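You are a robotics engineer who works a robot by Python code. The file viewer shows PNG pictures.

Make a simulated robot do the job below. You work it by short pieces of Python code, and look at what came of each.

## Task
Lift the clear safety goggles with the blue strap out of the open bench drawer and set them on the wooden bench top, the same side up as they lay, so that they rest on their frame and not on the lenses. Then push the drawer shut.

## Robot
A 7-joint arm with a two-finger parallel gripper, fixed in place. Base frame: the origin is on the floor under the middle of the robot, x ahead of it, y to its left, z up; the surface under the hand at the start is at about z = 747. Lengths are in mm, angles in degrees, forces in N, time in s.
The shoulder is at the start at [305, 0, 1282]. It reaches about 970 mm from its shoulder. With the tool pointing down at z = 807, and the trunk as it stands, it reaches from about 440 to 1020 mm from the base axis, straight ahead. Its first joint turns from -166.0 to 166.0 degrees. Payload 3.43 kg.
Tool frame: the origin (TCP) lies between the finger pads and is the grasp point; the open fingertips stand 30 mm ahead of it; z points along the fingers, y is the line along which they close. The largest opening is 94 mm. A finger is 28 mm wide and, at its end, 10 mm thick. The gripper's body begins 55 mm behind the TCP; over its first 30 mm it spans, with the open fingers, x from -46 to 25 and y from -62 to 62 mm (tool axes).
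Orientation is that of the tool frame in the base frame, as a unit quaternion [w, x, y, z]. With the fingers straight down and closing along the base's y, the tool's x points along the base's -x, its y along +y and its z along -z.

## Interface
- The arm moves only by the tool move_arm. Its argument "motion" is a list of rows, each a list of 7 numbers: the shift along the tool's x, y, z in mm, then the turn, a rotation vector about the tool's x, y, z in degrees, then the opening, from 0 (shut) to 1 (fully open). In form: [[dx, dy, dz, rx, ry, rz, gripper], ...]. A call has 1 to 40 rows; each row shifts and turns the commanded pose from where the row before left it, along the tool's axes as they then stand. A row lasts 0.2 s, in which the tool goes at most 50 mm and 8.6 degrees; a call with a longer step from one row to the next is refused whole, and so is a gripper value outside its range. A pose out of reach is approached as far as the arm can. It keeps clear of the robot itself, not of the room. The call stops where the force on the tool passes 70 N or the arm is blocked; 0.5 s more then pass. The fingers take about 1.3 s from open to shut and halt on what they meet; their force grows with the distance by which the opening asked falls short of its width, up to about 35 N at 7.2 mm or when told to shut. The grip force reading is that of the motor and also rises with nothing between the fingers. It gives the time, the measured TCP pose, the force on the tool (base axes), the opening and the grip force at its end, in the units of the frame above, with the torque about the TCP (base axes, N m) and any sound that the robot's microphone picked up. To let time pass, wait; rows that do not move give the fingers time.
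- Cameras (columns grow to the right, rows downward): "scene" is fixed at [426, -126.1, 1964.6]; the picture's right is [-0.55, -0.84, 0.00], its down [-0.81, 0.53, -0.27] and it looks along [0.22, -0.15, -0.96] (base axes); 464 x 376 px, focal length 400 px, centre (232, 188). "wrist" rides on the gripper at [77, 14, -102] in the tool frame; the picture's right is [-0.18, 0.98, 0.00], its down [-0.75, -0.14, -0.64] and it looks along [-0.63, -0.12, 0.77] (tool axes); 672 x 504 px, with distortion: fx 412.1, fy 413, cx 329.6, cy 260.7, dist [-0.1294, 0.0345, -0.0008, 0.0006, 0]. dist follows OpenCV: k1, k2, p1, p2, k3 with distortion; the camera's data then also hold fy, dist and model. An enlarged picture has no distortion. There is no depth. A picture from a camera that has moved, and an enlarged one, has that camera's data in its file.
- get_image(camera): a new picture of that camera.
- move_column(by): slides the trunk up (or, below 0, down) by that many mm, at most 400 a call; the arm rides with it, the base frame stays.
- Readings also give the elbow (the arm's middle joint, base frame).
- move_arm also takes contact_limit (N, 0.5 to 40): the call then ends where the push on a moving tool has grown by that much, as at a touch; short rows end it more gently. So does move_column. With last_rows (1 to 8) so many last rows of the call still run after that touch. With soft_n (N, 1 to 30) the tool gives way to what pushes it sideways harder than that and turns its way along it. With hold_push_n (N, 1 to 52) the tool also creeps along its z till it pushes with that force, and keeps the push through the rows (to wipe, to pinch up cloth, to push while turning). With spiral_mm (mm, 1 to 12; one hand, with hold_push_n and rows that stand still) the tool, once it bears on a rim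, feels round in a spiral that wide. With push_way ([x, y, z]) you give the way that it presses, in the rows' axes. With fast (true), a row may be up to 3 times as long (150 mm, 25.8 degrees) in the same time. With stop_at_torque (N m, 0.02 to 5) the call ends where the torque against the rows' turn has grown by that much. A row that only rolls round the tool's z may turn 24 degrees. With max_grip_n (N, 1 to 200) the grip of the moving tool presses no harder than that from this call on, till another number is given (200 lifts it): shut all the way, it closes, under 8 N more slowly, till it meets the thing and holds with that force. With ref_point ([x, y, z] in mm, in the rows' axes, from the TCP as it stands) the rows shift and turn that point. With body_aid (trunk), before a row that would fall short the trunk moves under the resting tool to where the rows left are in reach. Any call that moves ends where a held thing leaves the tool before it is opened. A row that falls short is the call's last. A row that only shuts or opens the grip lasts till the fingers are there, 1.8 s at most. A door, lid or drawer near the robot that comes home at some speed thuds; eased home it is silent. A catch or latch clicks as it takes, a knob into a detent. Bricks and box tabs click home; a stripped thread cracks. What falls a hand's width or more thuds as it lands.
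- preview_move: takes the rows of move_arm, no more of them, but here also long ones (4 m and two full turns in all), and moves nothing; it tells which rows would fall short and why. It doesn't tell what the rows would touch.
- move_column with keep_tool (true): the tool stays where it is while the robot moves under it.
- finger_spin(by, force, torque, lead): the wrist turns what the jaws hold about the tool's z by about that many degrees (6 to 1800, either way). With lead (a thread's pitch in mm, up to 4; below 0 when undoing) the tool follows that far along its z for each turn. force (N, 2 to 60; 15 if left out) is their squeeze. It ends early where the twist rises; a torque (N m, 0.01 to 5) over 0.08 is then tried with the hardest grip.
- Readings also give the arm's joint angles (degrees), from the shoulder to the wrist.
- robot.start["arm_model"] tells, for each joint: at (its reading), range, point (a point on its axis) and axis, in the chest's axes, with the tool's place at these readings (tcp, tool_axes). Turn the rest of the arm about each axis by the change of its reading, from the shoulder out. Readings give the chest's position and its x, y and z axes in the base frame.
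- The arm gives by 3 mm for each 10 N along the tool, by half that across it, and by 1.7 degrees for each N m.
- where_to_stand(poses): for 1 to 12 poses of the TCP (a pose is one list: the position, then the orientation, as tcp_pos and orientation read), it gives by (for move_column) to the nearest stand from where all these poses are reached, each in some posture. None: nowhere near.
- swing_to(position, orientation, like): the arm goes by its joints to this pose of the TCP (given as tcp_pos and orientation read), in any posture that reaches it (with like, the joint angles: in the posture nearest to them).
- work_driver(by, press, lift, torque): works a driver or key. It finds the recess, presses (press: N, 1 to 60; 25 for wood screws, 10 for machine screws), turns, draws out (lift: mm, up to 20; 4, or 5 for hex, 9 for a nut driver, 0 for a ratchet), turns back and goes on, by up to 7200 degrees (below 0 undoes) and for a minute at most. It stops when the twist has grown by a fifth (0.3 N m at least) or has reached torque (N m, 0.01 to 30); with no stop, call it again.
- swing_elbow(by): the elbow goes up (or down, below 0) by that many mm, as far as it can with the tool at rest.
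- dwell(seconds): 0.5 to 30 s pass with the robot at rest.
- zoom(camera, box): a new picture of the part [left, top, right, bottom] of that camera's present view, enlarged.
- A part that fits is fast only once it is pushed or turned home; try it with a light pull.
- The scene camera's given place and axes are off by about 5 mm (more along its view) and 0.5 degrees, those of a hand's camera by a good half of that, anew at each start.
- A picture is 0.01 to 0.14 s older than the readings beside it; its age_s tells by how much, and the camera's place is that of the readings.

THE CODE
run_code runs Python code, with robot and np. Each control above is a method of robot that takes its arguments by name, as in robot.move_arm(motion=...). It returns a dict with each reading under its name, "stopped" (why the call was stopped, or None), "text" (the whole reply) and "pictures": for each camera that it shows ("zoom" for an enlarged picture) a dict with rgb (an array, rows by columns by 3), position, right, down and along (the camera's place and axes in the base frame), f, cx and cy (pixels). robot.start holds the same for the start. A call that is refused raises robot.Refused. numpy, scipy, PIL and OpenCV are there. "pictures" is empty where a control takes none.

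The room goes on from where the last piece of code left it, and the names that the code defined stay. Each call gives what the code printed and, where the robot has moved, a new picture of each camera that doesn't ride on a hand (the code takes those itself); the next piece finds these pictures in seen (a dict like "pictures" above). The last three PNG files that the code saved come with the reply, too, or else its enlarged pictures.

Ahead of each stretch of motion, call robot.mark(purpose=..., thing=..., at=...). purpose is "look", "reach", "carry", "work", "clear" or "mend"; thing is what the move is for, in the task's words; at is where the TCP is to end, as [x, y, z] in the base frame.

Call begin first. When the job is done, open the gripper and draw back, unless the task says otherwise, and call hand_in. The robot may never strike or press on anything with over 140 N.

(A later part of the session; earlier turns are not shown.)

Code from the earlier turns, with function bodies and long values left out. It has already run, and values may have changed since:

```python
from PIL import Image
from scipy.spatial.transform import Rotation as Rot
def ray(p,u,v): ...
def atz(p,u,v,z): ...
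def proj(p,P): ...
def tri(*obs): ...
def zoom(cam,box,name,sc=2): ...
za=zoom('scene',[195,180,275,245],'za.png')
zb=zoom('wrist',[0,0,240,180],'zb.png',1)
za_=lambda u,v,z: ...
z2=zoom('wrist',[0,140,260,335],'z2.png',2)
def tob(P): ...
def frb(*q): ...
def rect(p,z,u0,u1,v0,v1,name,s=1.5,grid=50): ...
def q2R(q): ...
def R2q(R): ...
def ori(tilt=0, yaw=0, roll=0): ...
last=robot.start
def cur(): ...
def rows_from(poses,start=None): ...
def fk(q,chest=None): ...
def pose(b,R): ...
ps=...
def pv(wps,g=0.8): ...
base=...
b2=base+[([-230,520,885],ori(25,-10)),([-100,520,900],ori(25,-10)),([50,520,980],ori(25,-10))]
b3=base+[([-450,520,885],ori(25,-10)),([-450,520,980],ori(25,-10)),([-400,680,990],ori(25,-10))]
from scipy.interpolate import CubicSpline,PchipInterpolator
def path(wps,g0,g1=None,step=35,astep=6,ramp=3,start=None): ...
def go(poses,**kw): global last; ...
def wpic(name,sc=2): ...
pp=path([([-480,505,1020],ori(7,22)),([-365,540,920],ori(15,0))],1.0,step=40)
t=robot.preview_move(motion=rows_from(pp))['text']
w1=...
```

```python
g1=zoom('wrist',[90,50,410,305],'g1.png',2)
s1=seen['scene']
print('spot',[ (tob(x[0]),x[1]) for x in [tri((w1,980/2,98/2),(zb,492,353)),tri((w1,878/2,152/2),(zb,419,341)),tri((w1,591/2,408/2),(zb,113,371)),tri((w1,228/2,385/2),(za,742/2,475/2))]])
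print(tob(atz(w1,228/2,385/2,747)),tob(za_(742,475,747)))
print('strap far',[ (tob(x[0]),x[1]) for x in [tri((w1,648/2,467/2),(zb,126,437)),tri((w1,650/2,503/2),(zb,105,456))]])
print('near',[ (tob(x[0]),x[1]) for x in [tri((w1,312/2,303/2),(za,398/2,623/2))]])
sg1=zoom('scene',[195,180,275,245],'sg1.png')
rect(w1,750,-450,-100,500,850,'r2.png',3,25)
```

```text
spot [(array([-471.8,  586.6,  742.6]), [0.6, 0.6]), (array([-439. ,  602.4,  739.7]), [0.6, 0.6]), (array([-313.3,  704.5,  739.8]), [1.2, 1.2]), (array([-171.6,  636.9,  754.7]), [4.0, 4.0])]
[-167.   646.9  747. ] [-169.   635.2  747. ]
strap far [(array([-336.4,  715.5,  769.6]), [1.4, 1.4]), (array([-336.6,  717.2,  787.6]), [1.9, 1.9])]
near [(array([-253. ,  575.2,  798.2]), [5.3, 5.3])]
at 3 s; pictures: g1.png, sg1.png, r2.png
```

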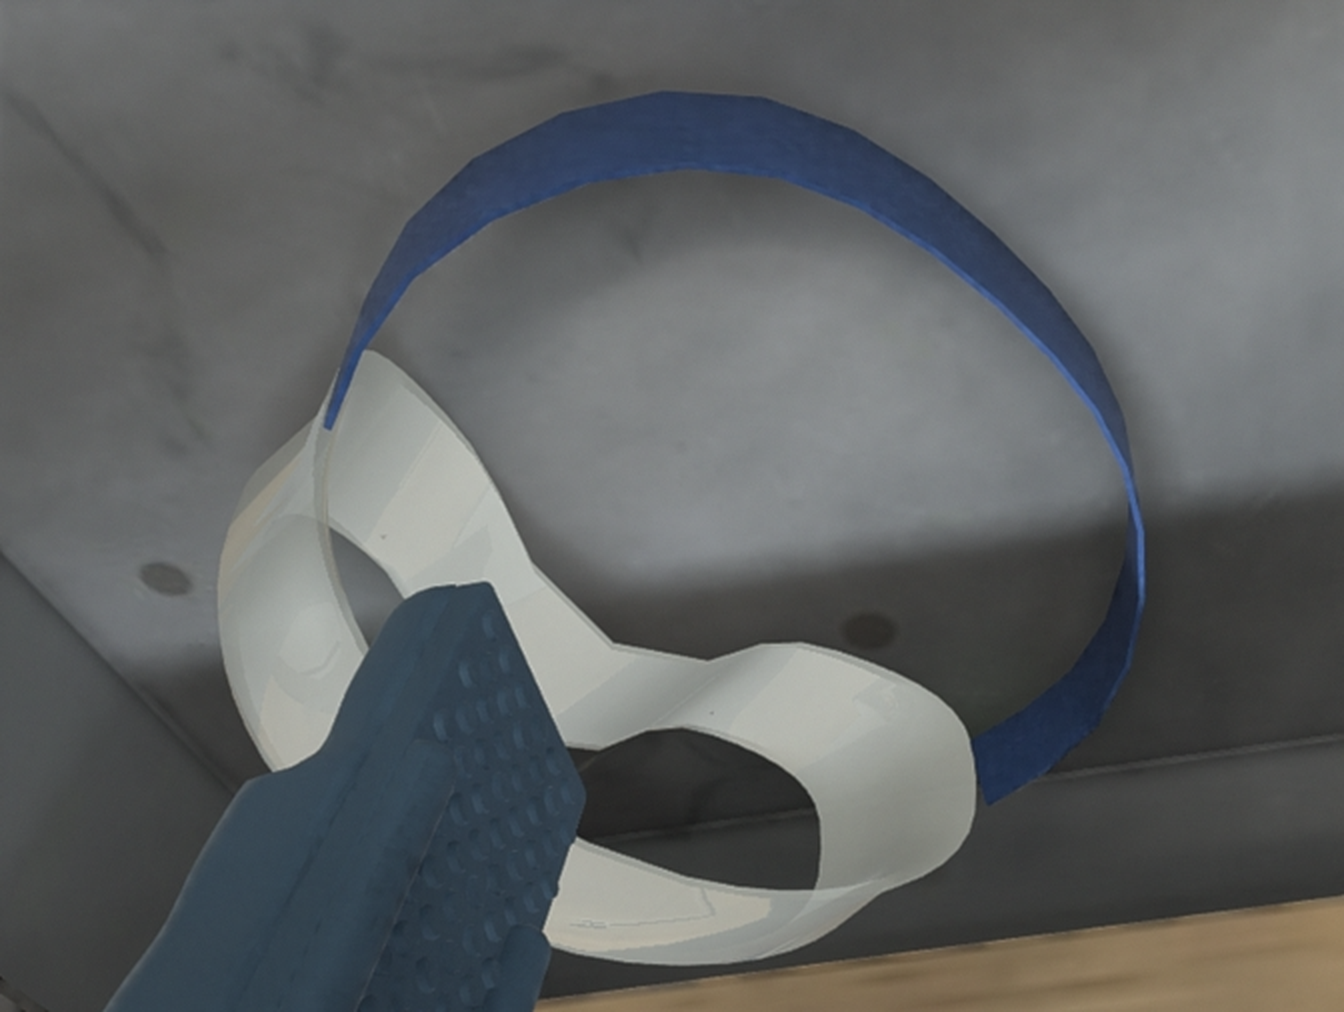

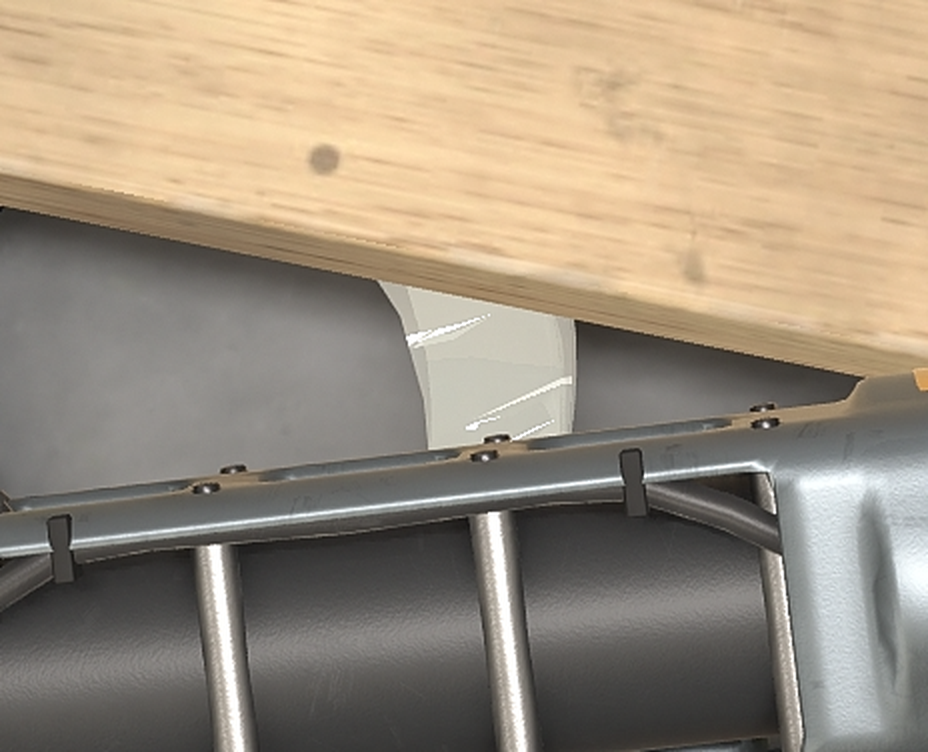

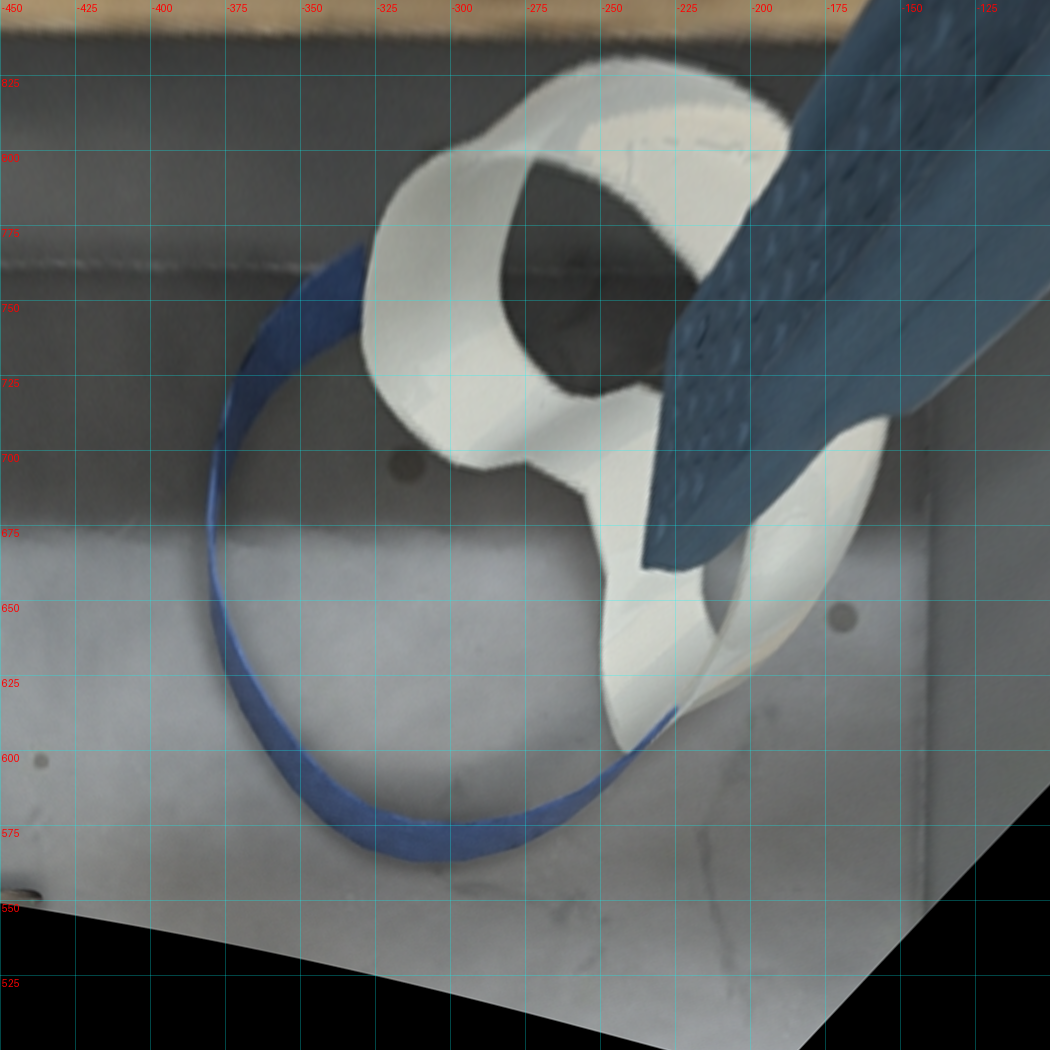

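```python
pp=path([([-280,568,895],ori(25,0)),([-235,585,874],ori(30,0))],1.0,0.75,step=30)
t=robot.preview_move(motion=rows_from(pp))['text'];print(len(pp),t)
if 'every row' in t:
    robot.mark(purpose='reach',thing='safety goggles',at=list(map(float,pp[-1][0])))
    go(pp);w2=wpic('w2.png');g2=zoom('wrist',[200,70,560,340],'g2.png',2)
```

```text
7 every row is in reach
time: 5.6
tcp_pos: [582.2, -240.8, 876.2]
orientation: [0.238, 0.363, 0.896, -0.097]
contact_force: [-0.6, -0.6, -0.3]
moment: [-0.02, 0.0, 0.02]
width: 69.5
grip_force: 0.0
joint angles: [100.3, 81.2, -131.7, 138.2, 20.1, -74.7, 101.4]
elbow: [264.8, -393.8, 1196.5]
joints allow a turn about the tool's z of: [70.0, -300.0]
trunk travel left (down, up): [-397.0, 93.0]
chest position: [306.0, -0.5, 1280.4]
chest axes: [[1.0, 0.0, -0.0011], [0.0, 1.0, 0.0006], [0.0011, -0.0006, 1.0]]
bench tcp [-234.2  584.9  876.2] elbow [  97.   464.5 1196.5]
at 6 s; pictures: scene, w2.png, g2.png
```

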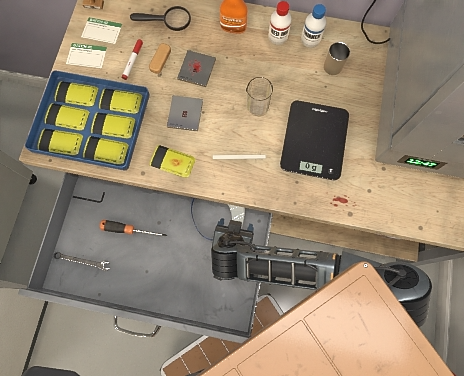

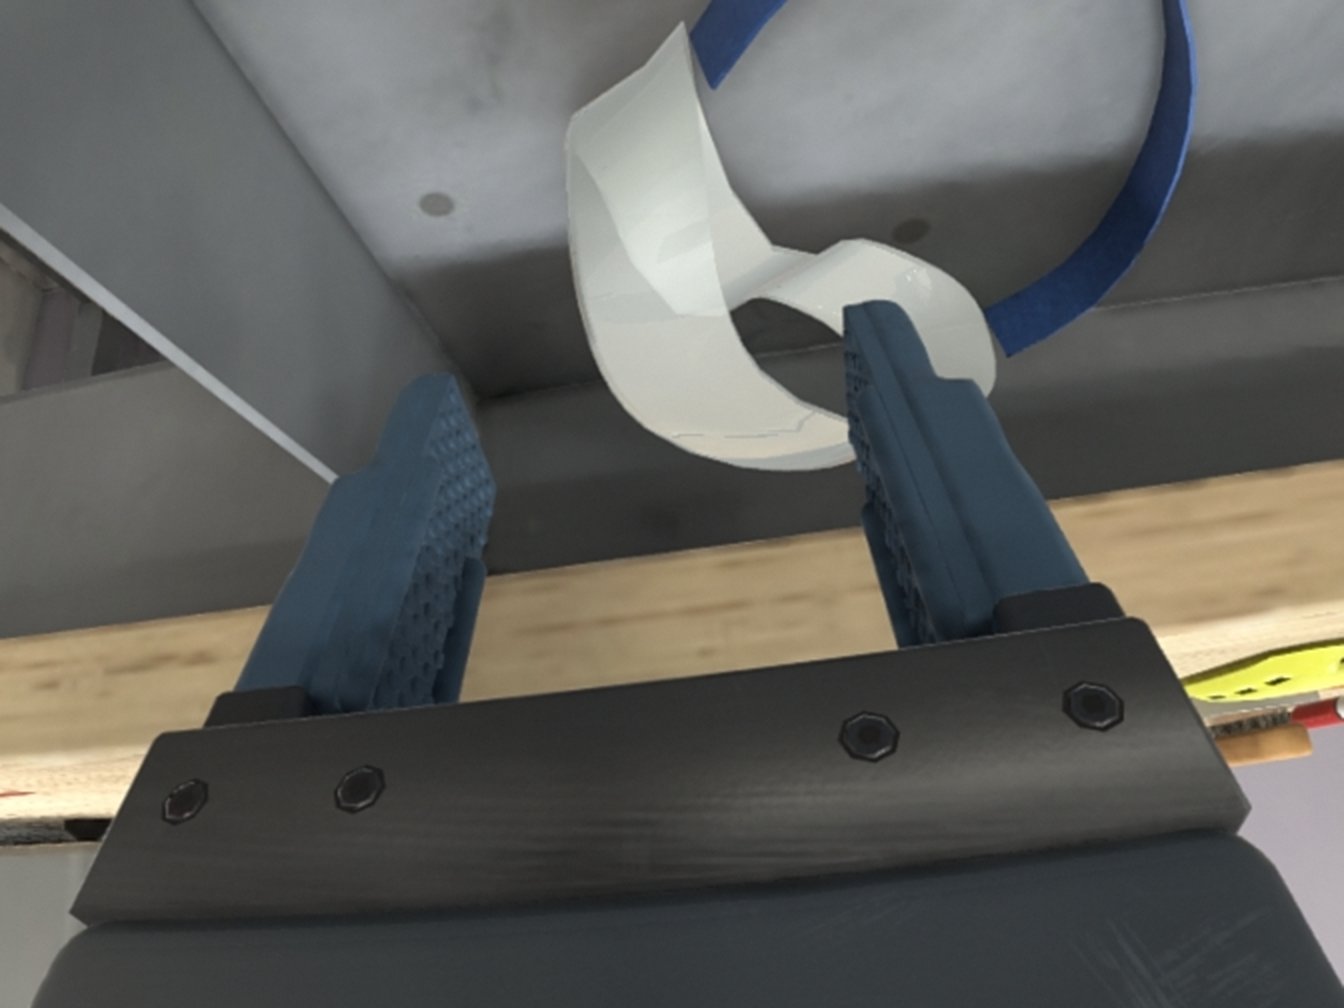

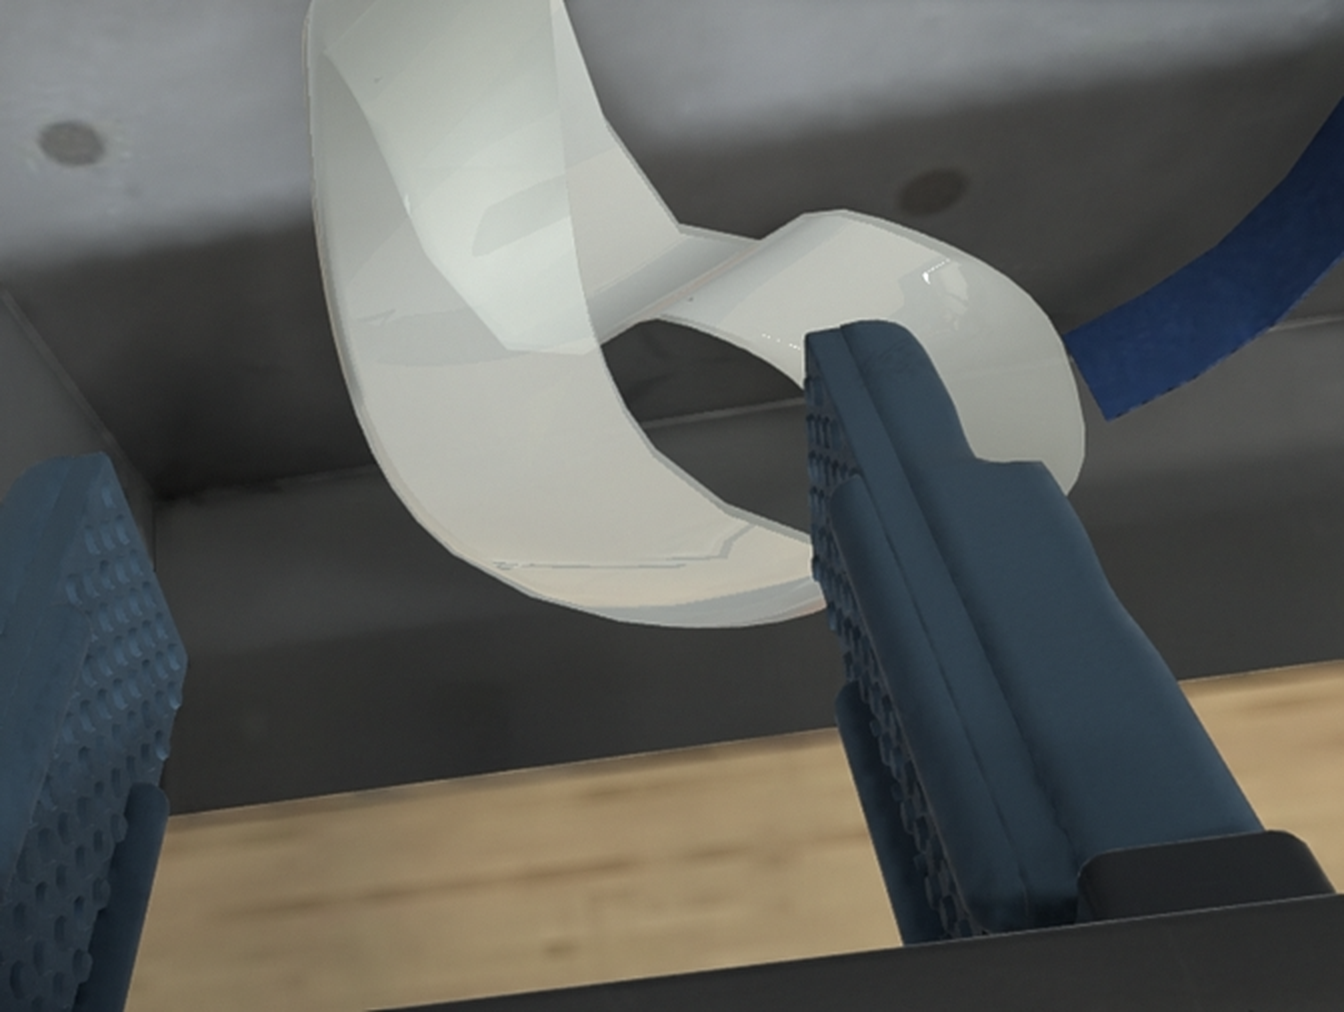

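```python
def T(*o):
    x=tri(*o);return tob(x[0]),x[1]
print('spot',T((g1,165/2,578/2),(g2,72/2,143/2)),T((g1,869/2,630/2),(g2,933/2,190/2)))
print('strap far',T((g1,987/2,804/2),(g2,1107/2,420/2)),T((g1,975/2,738/2),(g2,1066/2,337/2)))
print('strap near',T((g1,329/2,429/2),(w2,714/2,89/2)))
print('nose',T((g1,612/2,642/2),(g2,680/2,224/2)),T((g1,708/2,660/2),(g2,760/2,239/2)))
print('speck',T((g1,383/2,537/2),(g2,378/2,79/2)),T((g1,712/2,712/2),(g2,691/2,298/2)))
def curve(pa,A,pb,Bc):
    Bc=np.array(Bc,float);t=np.linspace(0,len(Bc)-1,300);Bi=np.c_[np.interp(t,range(len(Bc)),Bc[:,0]),np.interp(t,range(len(Bc)),Bc[:,1])]
    for a in A:
        o1,d1=ray(pa,a[0]/2,a[1]/2);e=[]
        for b in Bi:
            o2,d2=ray(pb,b[0]/2,b[1]/2);n=np.cross(d1,d2);e.append(abs((o2-o1)@n)/np.linalg.norm(n))
        b=Bi[int(np.argmin(e))];print(a,b,T((pa,a[0]/2,a[1]/2),(pb,b[0]/2,b[1]/2)))
print('inner');curve(g1,[(325,480),(328,520),(338,575),(352,620),(365,650),(577,840),(640,865),(700,880)],w2,[(690,50),(697,110),(705,180),(713,250),(722,295),(735,335),(760,370),(800,400),(845,418)])
print('outer');curve(g1,[(228,525),(218,590),(222,660),(240,715),(272,770),(550,945),(620,960),(700,965)],w2,[(575,115),(567,150),(568,220),(575,290),(590,350),(620,405),(660,437),(720,462),(790,470),(850,460)])
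# bench edges: intersect the planes of two views
def line(pa,a1,a2,pb,b1,b2,us=(-500,-235)):
    N=[];D=[]
    for p,x,y in((pa,a1,a2),(pb,b1,b2)):
        o,d1=ray(p,x[0]/2,x[1]/2);_,d2=ray(p,y[0]/2,y[1]/2);n=tob(np.cross(d1,d2));N.append(n);D.append(n@tob(o))
    N=np.array(N);return [np.r_[u,np.linalg.solve(N[:,1:],np.array(D)-N[:,0]*u)] for u in us]
print('low edge',line(z2,(0,105),(830,490),g2,(170,816),(1340,660),(-350,-235)))
print('top edge',line(z2,(0,235),(720,560),w2,(20,762),(1300,612),(-350,-235)))
zoom('scene',[190,190,290,290],'zh.png');
```

```text
spot (array([-169.1,  645. ,  750.1]), [0.3, 0.3]) (array([-314.4,  697.2,  749. ]), [0.3, 0.3])
strap far (array([-338.1,  710.6,  794.8]), [0.5, 0.5]) (array([-335.8,  712. ,  774.9]), [0.9, 0.9])
strap near (array([-252.6,  583.5,  795.1]), [0.4, 0.4])
nose (array([-265.2,  666.5,  770.2]), [0.5, 0.5]) (array([-280. ,  684.6,  762.4]), [0.4, 0.4])
speck (array([-220.6,  644.3,  750.1]), [0.3, 0.3]) (array([-269.1,  716.9,  749.2]), [0.4, 0.4])
inner
(325, 480) [699.1 128. ] (array([-248.6,  590.5,  798. ]), [0.0, 0.0])
(328, 520) [702.9 161.7] (array([-248.3,  594.1,  803.7]), [0.0, 0.0])
(338, 575) [708.3 208.6] (array([-248. ,  600.3,  810.3]), [0.1, 0.1])
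(352, 620) [712.3 244.1] (array([-247.7,  606.9,  814.3]), [0.0, 0.0])
(365, 650) [716.6 267.9] (array([-247.8,  611.9,  816.8]), [0.0, 0.0])
(577, 840) [796.1 397.1] (array([-263.7,  665.6,  822.2]), [0.0, 0.0])
(640, 865) [829.3 411.7] (array([-272.9,  675.5,  823.1]), [0.0, 0.0])
(700, 880) [833.  413.2] (array([-276.6,  698.6,  812.3]), [0.0, 0.0])
outer
(228, 525) [567.2 164.3] (array([-217.7,  606.3,  784.9]), [0.0, 0.0])
(218, 590) [568. 217.] (array([-216.3,  610.4,  796.8]), [0.1, 0.1])
(222, 660) [573.4 273.8] (array([-215.2,  617.6,  807.1]), [0.0, 0.0])
(240, 715) [581.5 315.9] (array([-214.7,  626.4,  812.7]), [0.0, 0.0])
(272, 770) [592.8 355.2] (array([-214.3,  638.6,  816.1]), [0.0, 0.0])
(550, 945) [746.2 465. ] (array([-247.8,  691.2,  828.5]), [0.0, 0.0])
(620, 960) [682.9 446.5] (array([-222.4,  781.1,  776.4]), [0.0, 0.0])
(700, 965) [810.3 466.6] (array([-268.8,  722.1,  818.9]), [0.0, 0.0])
low edge [array([-350. ,  653.4,  865.6]), array([-235. ,  652.7,  865.2])]
top edge [array([-350. ,  653.2,  899.7]), array([-235. ,  650.1,  900.2])]
at 6 s; pictures: zh.png
```

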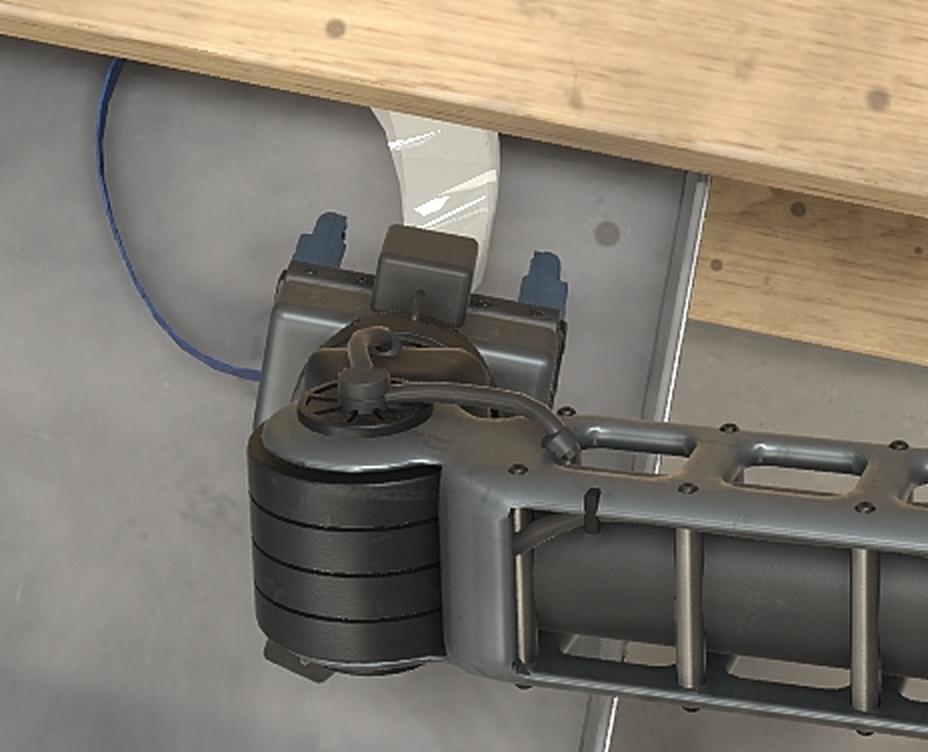

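```python
Rg=ori(33,8)
pp=path([([-233,612,848],ori(32.5,6.5)),([-233.5,630,819],Rg)],0.75,0.68,step=14,ramp=2)
t=robot.preview_move(motion=rows_from(pp))['text'];print(len(pp),t)
if 'every row' in t:
    robot.mark(purpose='reach',thing='safety goggles',at=list(map(float,pp[-1][0])))
    go(pp,contact_limit=5);w3=wpic('w3.png');zoom('scene',[190,175,290,256],'zh.png')
```

```text
7 every row is in reach
time: 8.9
tcp_pos: [614.3, -273.2, 819.2]
orientation: [0.27, 0.301, 0.91, -0.089]
contact_force: [0.7, 0.1, -0.6]
moment: [-0.01, -0.03, 0.0]
width: 63.5
grip_force: 0.0
joint angles: [98.8, 78.6, -135.3, 126.1, 13.1, -61.7, 96.1]
elbow: [274.8, -390.3, 1176.4]
joints allow a turn about the tool's z of: [70.0, -290.0]
trunk travel left (down, up): [-397.0, 93.0]
chest position: [306.1, -0.6, 1279.9]
chest axes: [[1.0, 0.0, -0.0012], [0.0, 1.0, 0.0007], [0.0012, -0.0007, 1.0]]
bench tcp [-233.4  630.5  819.2] elbow [  87.5  469.2 1176.4]
at 9 s; pictures: scene, w3.png, zh.png
```

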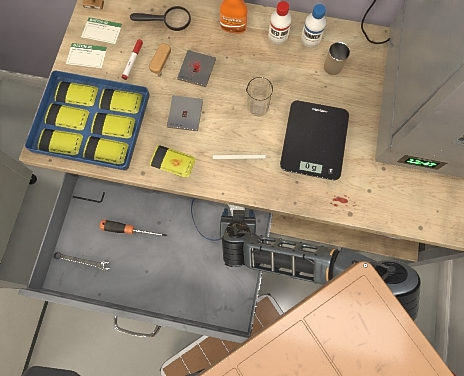

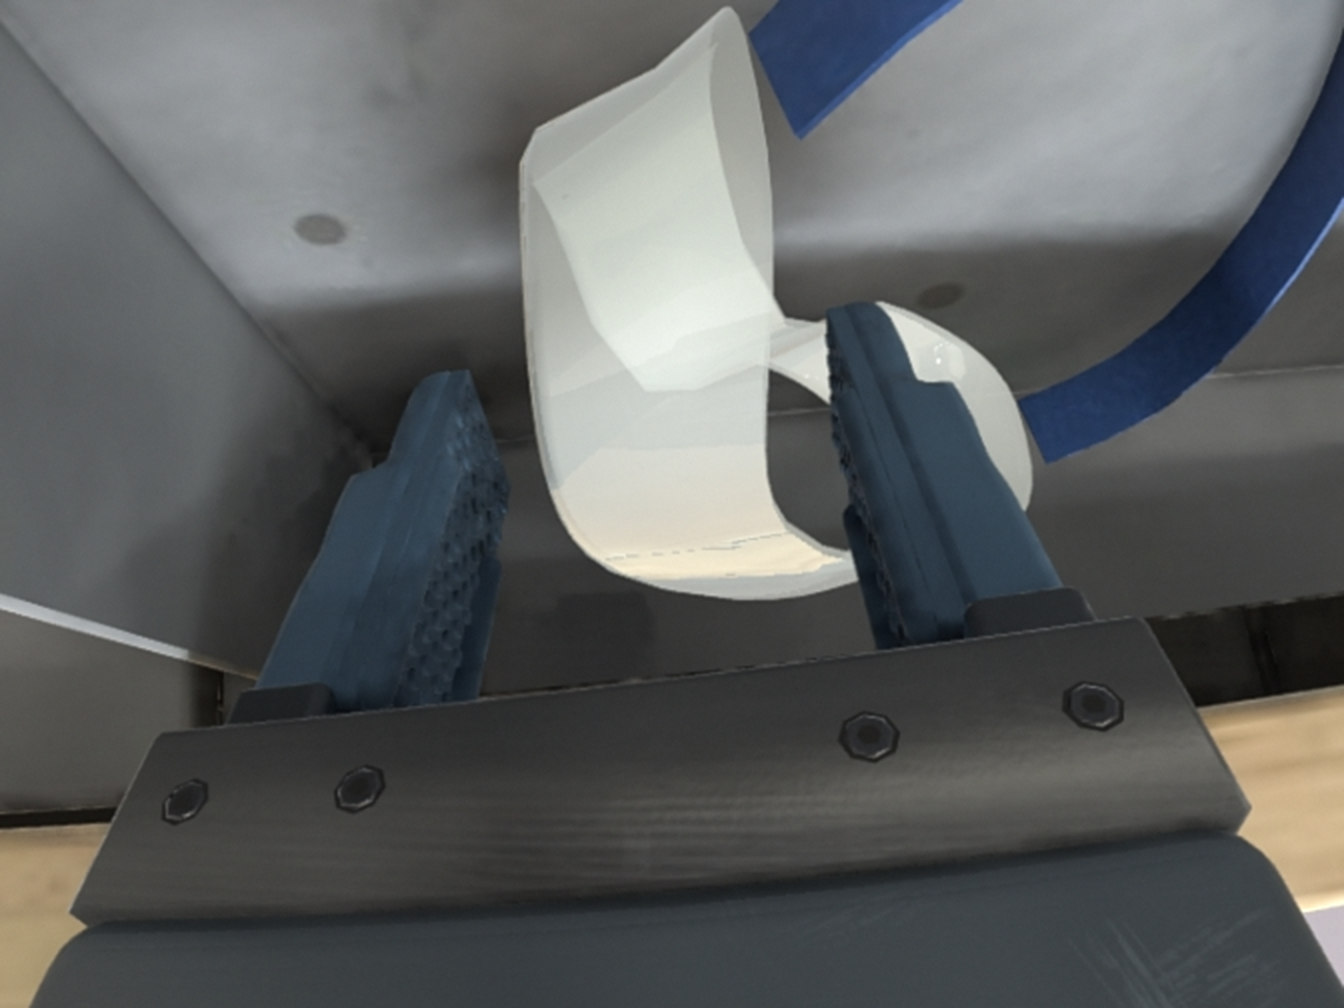

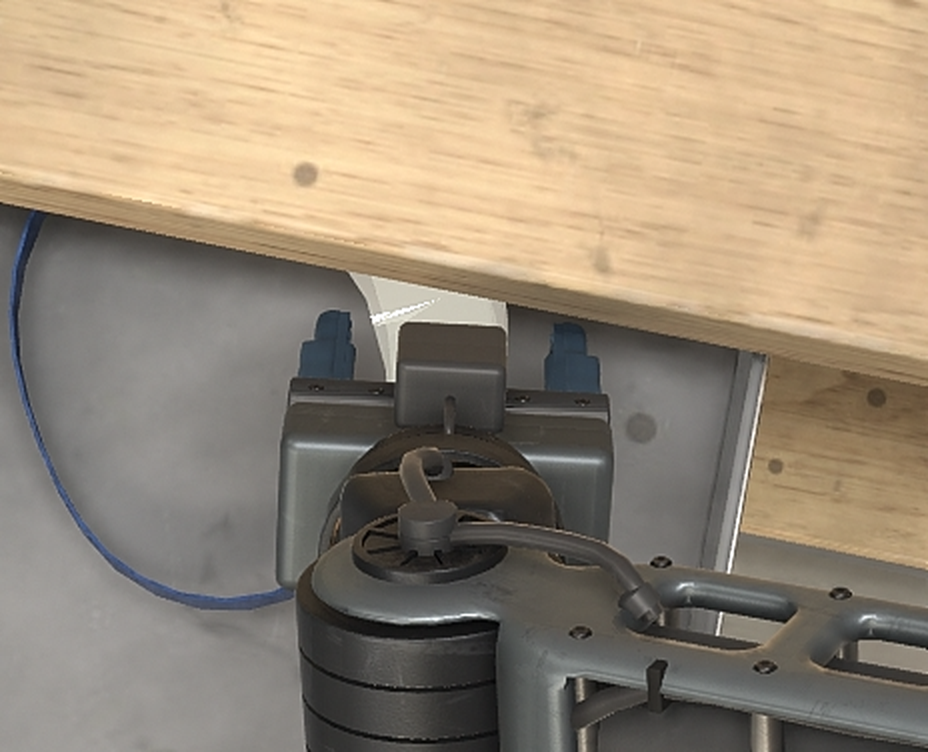

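```python
Pg,Rg_m=cur()
robot.mark(purpose='reach',thing='safety goggles',at=list(map(float,Pg)))
last=robot.move_arm(motion=[[0,0,0,0,0,0,0]],max_grip_n=14)
print(last['text']);w4=wpic('w4.png');zoom('scene',[190,175,290,256],'zh.png');
```

```text
time: 10.7
tcp_pos: [614.1, -272.4, 819.3]
orientation: [0.27, 0.301, 0.91, -0.089]
contact_force: [-0.9, 0.0, -0.1]
mean force: [-0.12, -0.1, 0.18]
moment: [-0.01, 0.02, 0.01]
width: 44.7
grip_force: 12.7
joint angles: [98.8, 78.5, -135.2, 126.2, 13.0, -62.0, 96.0]
elbow: [270.6, -390.5, 1175.0]
joints allow a turn about the tool's z of: [70.0, -290.0]
trunk travel left (down, up): [-397.0, 93.0]
chest position: [306.1, -0.5, 1279.9]
chest axes: [[1.0, 0.0, -0.0012], [0.0, 1.0, 0.0007], [0.0012, -0.0007, 1.0]]
at 11 s; pictures: scene, w4.png, zh.png
```

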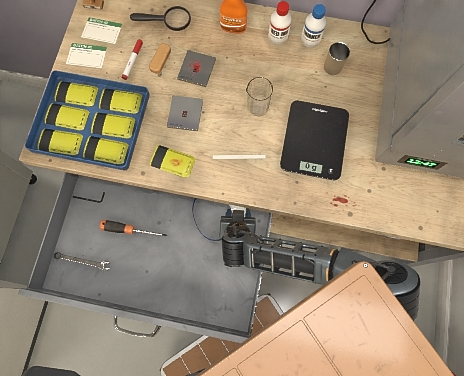

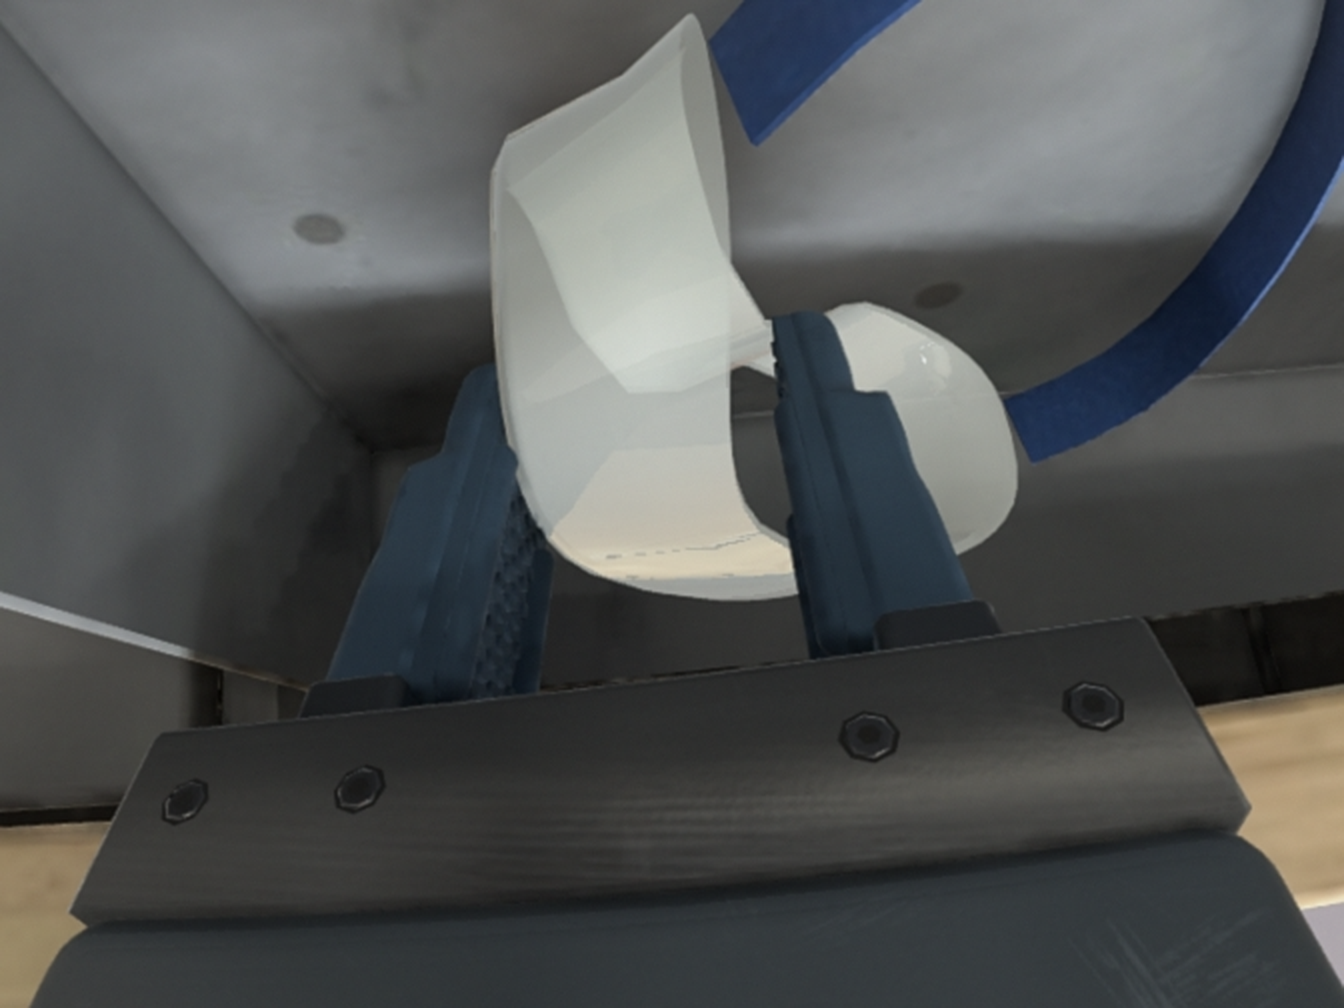

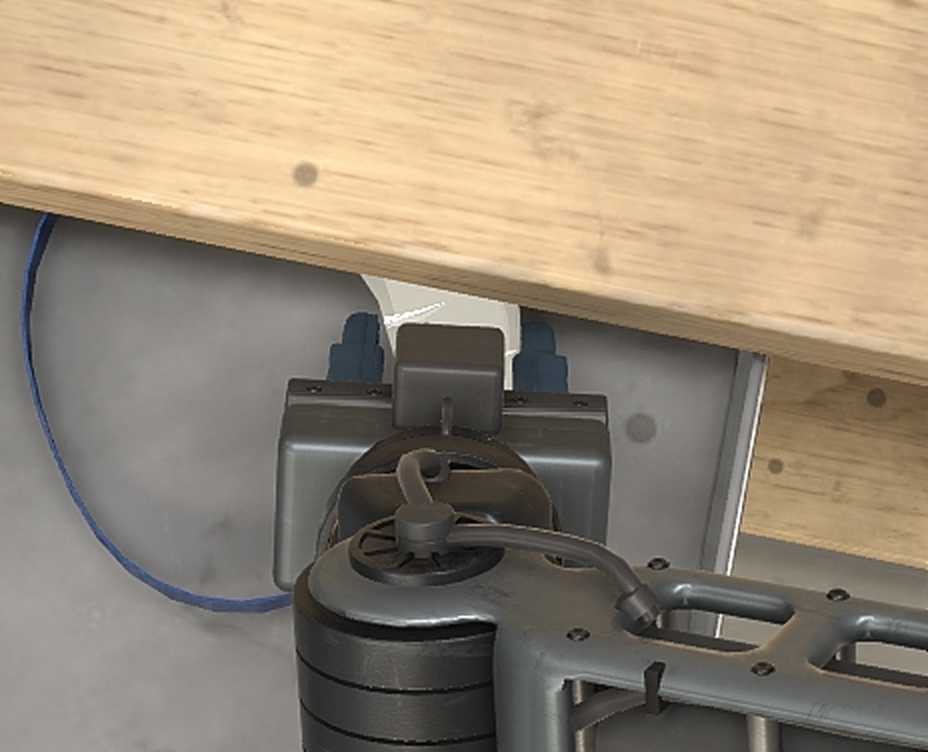

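```python
print('strap near',T((w3,803/2,140/2),(w2,714/2,89/2),(g1,329/2,429/2)),'far',T((w3,1048/2,463/2),(g1,987/2,804/2),(g2,1107/2,420/2)))
e1=np.array([-252.6,583.5]);e2=np.array([-338.1,710.6]);mid=(e1+e2)/2;ax=(e2-e1)/np.linalg.norm(e2-e1);print(np.degrees(np.arctan2(-ax[0],ax[1])))
half=np.array([(-249,584),(-219,603),(-215,612),(-214,626),(-213.5,640),(-216,657),(-223,675),(-232,691)],float)
strap=np.array([tob(atz(g1,u/2,v/2,z))[:2] for u,v,z in [(412,218,768),(472,160,760),(560,115,753),(662,92,750),(765,98,749),(855,130,749),(950,195,749),(1040,280,749)]]);print(strap)
half=np.r_[half,strap];mir=half-2*np.outer((half-mid)@ax,ax)
foot=np.r_[half,mir]+[4,0]-tob(Pg)[:2]
def fp(yaw):
    c,s=np.cos(np.radians(yaw-8)),np.sin(np.radians(yaw-8));return foot@np.array([[c,s],[-s,c]])
for yaw in range(-40,71,10):print(yaw,fp(yaw).min(0),fp(yaw).max(0),np.ptp(fp(yaw),axis=0))
for y in (40,48,55):
    vv=651-22-fp(y)[:,1].max()
    w=[([-234,615,831],ori(33,10)),([-236,vv-5,850],ori(33,y-12)),([-234,vv,920],ori(33,y)),([-200,vv+5,1003],ori(33,y)),([0,670,1015],ori(33,20)),([230,712,1005],ori(33,-20))]
    pp=path(w,0,step=35);print(y,vv,len(pp),robot.preview_move(motion=rows_from(pp))['text'])
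zo=zoom('scene',[320,110,464,260],'zo.png')
for u,v in[(0,0)]:pass
rect(zo,900,-50,400,600,950,'r3.png',2.5,25)
```

```text
strap near (array([-252.9,  583.1,  795.6]), [0.2, 0.5, 0.4]) far (array([-338.2,  710.7,  794.4]), [0.7, 0.2, 0.8])
33.92866888592699
[[-271.1  566.1]
 [-281.7  562.9]
 [-296.3  562.2]
 [-313.1  563.5]
 [-329.1  568.4]
 [-342.3  576.8]
 [-355.6  591.9]
 [-368.6  612.2]]
-40 [-110.1  -32.1] [ 51.5 138.5] [161.6 170.6]
-30 [-116.9  -33. ] [ 41.5 131. ] [158.4 164. ]
-20 [-125.  -41.] [ 33.6 124.6] [158.6 165.6]
-10 [-133.9  -50.8] [ 28.5 120.4] [162.5 171.3]
0 [-140.1  -60.7] [ 25.  112.6] [165.  173.3]
10 [-144.   -70.3] [ 23.5 102. ] [167.5 172.3]
20 [-145.5  -81.3] [25.8 89.4] [171.3 170.7]
30 [-144.8  -91.9] [27.7 75.5] [172.5 167.4]
40 [-143.1 -101.3] [30.2 63.2] [173.3 164.5]
50 [-138.5 -110.1] [32.1 51.5] [170.6 161.6]
60 [-131.  -116.9] [33.  41.5] [164.  158.4]
70 [-124.6 -125. ] [41.  33.6] [165.6 158.6]
40 565.7952506633694 25 would fall short: row 13, 14, 15, 16, 17, 18, 19, 20, 21, 22, 23 (row 13: the arm would meet the robot's body; short by 28.0 mm and 2.0 degrees; another posture of the arm reaches the last pose; with body_aid the robot looks for a place from which the rows are in reach)
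48 574.997539934634 26 would fall short: row 14, 15, 16, 17, 18, 19, 20, 21, 22 (row 14: the arm would meet the robot's body; short by 23.0 mm and 3.0 degrees; another posture of the arm reaches the last pose; with body_aid the robot looks for a place from which the rows are in reach)
55 582.7034311514695 27 would fall short: row 13, 16, 17, 18, 19, 20, 21, 22 (row 13: the arm would meet the robot's body; short by 11.0 mm and 0.0 degrees; another posture of the arm reaches the last pose; with body_aid the robot looks for a place from which the rows are in reach)
at 11 s; pictures: scene, zo.png, r3.png
```

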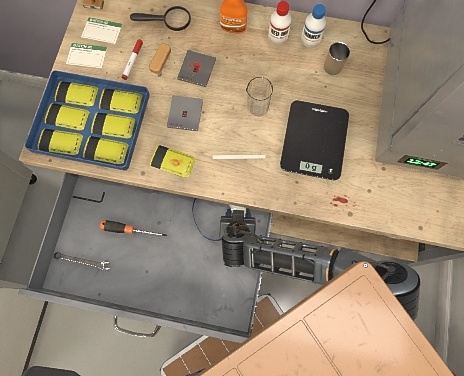

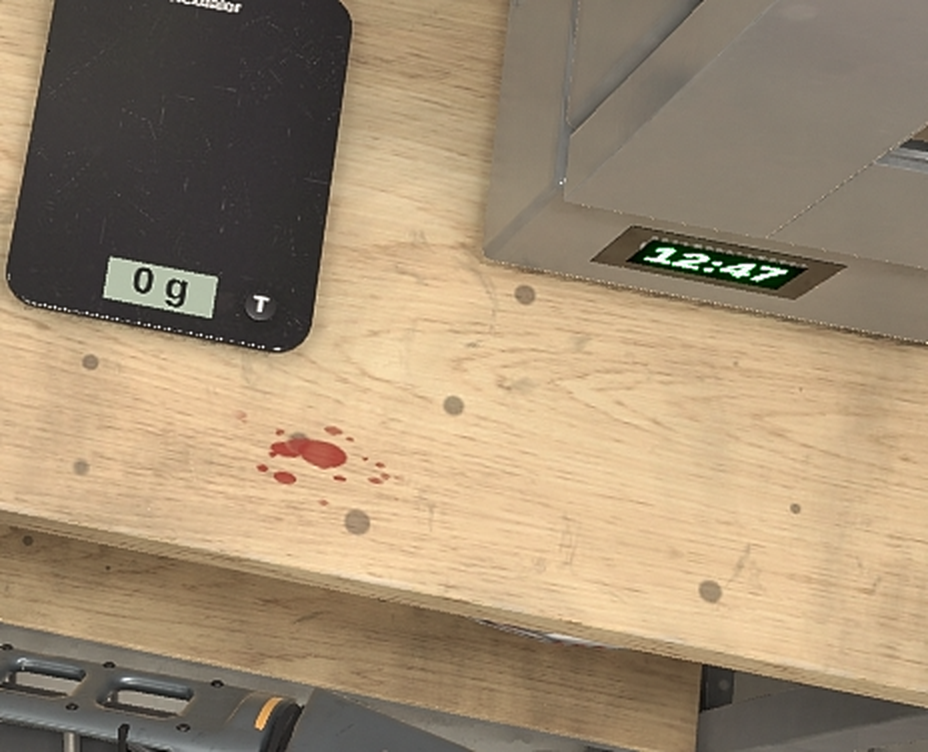

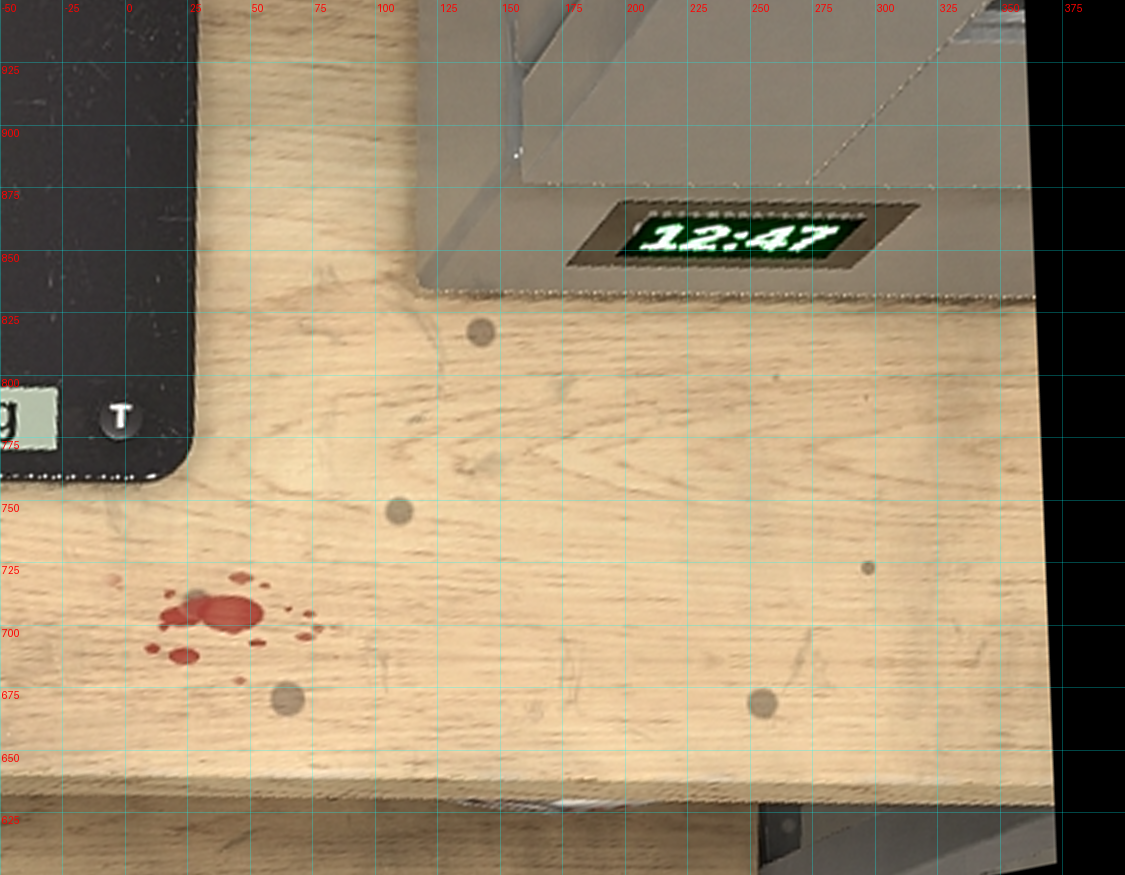

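```python
def plan(y,ul,vm=700,zt=1003):
    vv=651-22-fp(y)[:,1].max();ym=8+(y-8)*0.7;v1=651-22-fp(ym)[:,1].max()
    return [([-236,616,831],ori(33,9)),([-234+(ul+234)*0.6,v1,848],ori(33,ym)),([ul,vv,920],ori(33,y)),([ul,vv+8,zt-12],ori(33,y)),([ul+110,vm,zt+8],ori(33,y*0.7)),([0,vm+10,zt+12],ori(33,y*0.3-12)),([215,697,zt],ori(33,-25))]
for y in (8,20,32,45):
  for ul in (-260,-310,-360,-410,-460):
    pp=path(plan(y,ul),0,step=35);t=robot.preview_move(motion=rows_from(pp))['text'];print(y,ul,len(pp),t[:170])
    if 'every' in t:break
```

```text
8 -260 26 would fall short: row 6, 7, 8 (row 6: joint 4 at its end (1 is at the shoulder); short by 20.0 mm and 0.0 degrees; another posture of the arm reaches the last pose; with 
8 -310 28 would fall short: row 7, 8, 9 (row 7: joint 4 at its end (1 is at the shoulder); short by 24.0 mm and 0.0 degrees; another posture of the arm reaches the last pose; with 
8 -360 30 would fall short: row 8, 9, 10 (row 8: joint 4 at its end (1 is at the shoulder); short by 6.0 mm and 0.0 degrees; another posture of the arm reaches the last pose; with 
8 -410 33 would fall short: row 28, 29, 30, 31, 32 (row 28: the arm would meet the robot's body; short by 11.0 mm and 1.0 degrees; another posture of the arm reaches the last pose;
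8 -460 35 would fall short: row 28, 31, 32, 33, 34, 35 (row 28: the arm would meet the robot's body; short by 23.0 mm and 1.0 degrees; another posture of the arm reaches the last p
20 -260 26 would fall short: row 6, 7, 8 (row 6: joint 4 at its end (1 is at the shoulder); short by 8.0 mm and 0.0 degrees; another posture of the arm reaches the last pose; with b
20 -310 28 would fall short: row 7, 8, 9 (row 7: joint 4 at its end (1 is at the shoulder); short by 15.0 mm and 0.0 degrees; another posture of the arm reaches the last pose; with 
20 -360 30 would fall short: row 9, 10 (row 9: joint 4 at its end (1 is at the shoulder); short by 32.0 mm and 0.0 degrees; another posture of the arm reaches the last pose; with bo
20 -410 32 every row is in reach
32 -260 26 would fall short: row 8, 9 (row 8: joint 4 at its end (1 is at the shoulder); short by 24.0 mm and 0.0 degrees; another posture of the arm reaches the last pose; with bod
32 -310 27 would fall short: row 8, 9 (row 8: joint 4 at its end (1 is at the shoulder); short by 21.0 mm and 0.0 degrees; another posture of the arm reaches the last pose; with bod
32 -360 29 would fall short: row 9 (row 9: joint 4 at its end (1 is at the shoulder); short by 12.0 mm and 0.0 degrees; another posture of the arm reaches the last pose; with body_a
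32 -410 32 would fall short: row 27, 28, 29, 30 (row 27: the arm would meet the robot's body; short by 29.0 mm and 3.0 degrees; another posture of the arm reaches the last pose; wit
32 -460 34 would fall short: row 29, 30, 31, 32, 33, 34 (row 29: the arm would meet the robot's body; short by 19.0 mm and 2.0 degrees; another posture of the arm reaches the last p
45 -260 28 would fall short: row 23, 24, 25, 26, 27, 28 (row 23: the arm would meet the robot's body; short by 35.0 mm and 5.0 degrees; another posture of the arm reaches the last p
45 -310 28 would fall short: row 23, 24, 25, 26, 27, 28 (row 23: the arm would meet the robot's body; short by 21.0 mm and 3.0 degrees; another posture of the arm reaches the last p
45 -360 30 would fall short: row 25, 26, 27, 28, 29, 30 (row 25: the arm would meet the robot's body; short by 31.0 mm and 4.0 degrees; another posture of the arm reaches the last p
45 -410 32 would fall short: row 26, 27, 28, 29, 30, 31, 32 (row 26: the arm would meet the robot's body; short by 11.0 mm and 1.0 degrees; another posture of the arm reaches the la
45 -460 34 would fall short: row 29, 30, 31, 32, 33, 34 (row 29: the arm would meet the robot's body; short by 32.0 mm and 4.0 degrees; another posture of the arm reaches the last p
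at 11 s; pictures: scene
```

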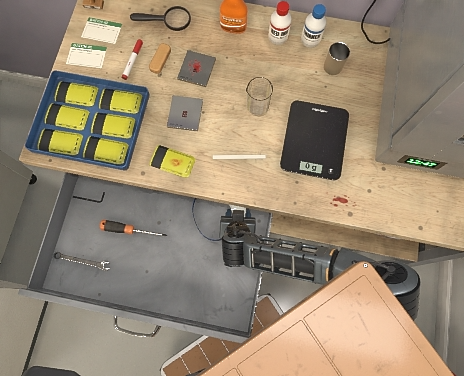

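```python
def planB(y,ur,dz=-90):
    vv=651-25-fp(y)[:,1].max()
    return [([-235,614,831],ori(33,8+(y-8)*0.1)),([-235,vv,840],ori(33,y))],[([ur,vv+5,992+dz],ori(33,y)),([ur+130,vv+80,1010+dz],ori(33,y-12)),([215,695,1000+dz],ori(33,-25))]
for y in (8,15,22,30):
  for ur in (-220,-180,-140,-100):
    a,b=planB(y,ur);p1=path(a,0,step=25);p2=path(b,0,start=p1[-1][:2])
    t=robot.preview_move(motion=rows_from(p1+p2+[(frb(215,695,875),ori(33,-25),0)]))['text'];print(y,ur,len(p1),len(p2),t[:150])
```

```text
8 -220 7 18 would fall short: row 10 (row 10: joint 4 at its end (1 is at the shoulder); short by 19.0 mm and 0.0 degrees; another posture of the arm reaches the 
8 -180 7 17 would fall short: row 10 (row 10: joint 4 at its end (1 is at the shoulder); short by 9.0 mm and 0.0 degrees; another posture of the arm reaches the l
8 -140 7 17 every row is in reach
8 -100 7 17 every row is in reach
15 -220 7 18 would fall short: row 10 (row 10: joint 4 at its end (1 is at the shoulder); short by 5.0 mm and 0.0 degrees; another posture of the arm reaches the l
15 -180 7 17 every row is in reach
15 -140 7 17 every row is in reach
15 -100 7 17 every row is in reach
22 -220 6 18 every row is in reach
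22 -180 6 17 every row is in reach
22 -140 6 17 every row is in reach
22 -100 6 17 every row is in reach
30 -220 7 18 every row is in reach
30 -180 7 17 every row is in reach
30 -140 7 18 every row is in reach
30 -100 7 19 every row is in reach
at 11 s; pictures: scene
```

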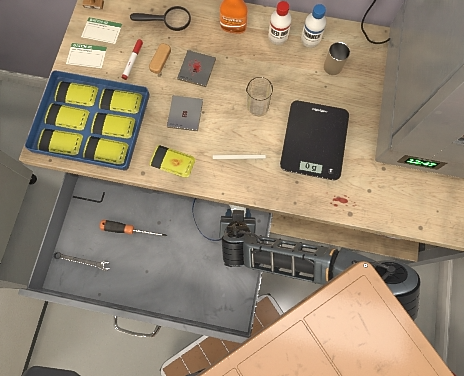

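```python
a,b=planB(15,-160,0)
pp=path(a,0,step=22)
robot.mark(purpose='carry',thing='safety goggles',at=list(map(float,pp[-1][0])))
go(pp);w5=wpic('w5.png');zoom('scene',[150,175,290,288],'zh.png');
```

```text
time: 12.4
tcp_pos: [541.8, -199.9, 841.2]
orientation: [0.274, 0.241, 0.928, -0.072]
contact_force: [0.0, 0.6, -0.3]
moment: [-0.01, 0.04, 0.05]
width: 44.7
grip_force: 12.7
joint angles: [104.8, 79.5, -144.9, 140.1, 1.8, -66.7, 95.0]
elbow: [224.8, -383.3, 1180.1]
joints allow a turn about the tool's z of: [30.0, -270.0]
trunk travel left (down, up): [-397.0, 93.0]
chest position: [306.0, -0.4, 1279.9]
chest axes: [[1.0, 0.0, -0.0011], [0.0, 1.0, 0.0006], [0.0011, -0.0006, 1.0]]
bench tcp [-235.2  527.4  841.2] elbow [ 117.4  428.6 1180.1]
at 12 s; pictures: scene, w5.png, zh.png
```

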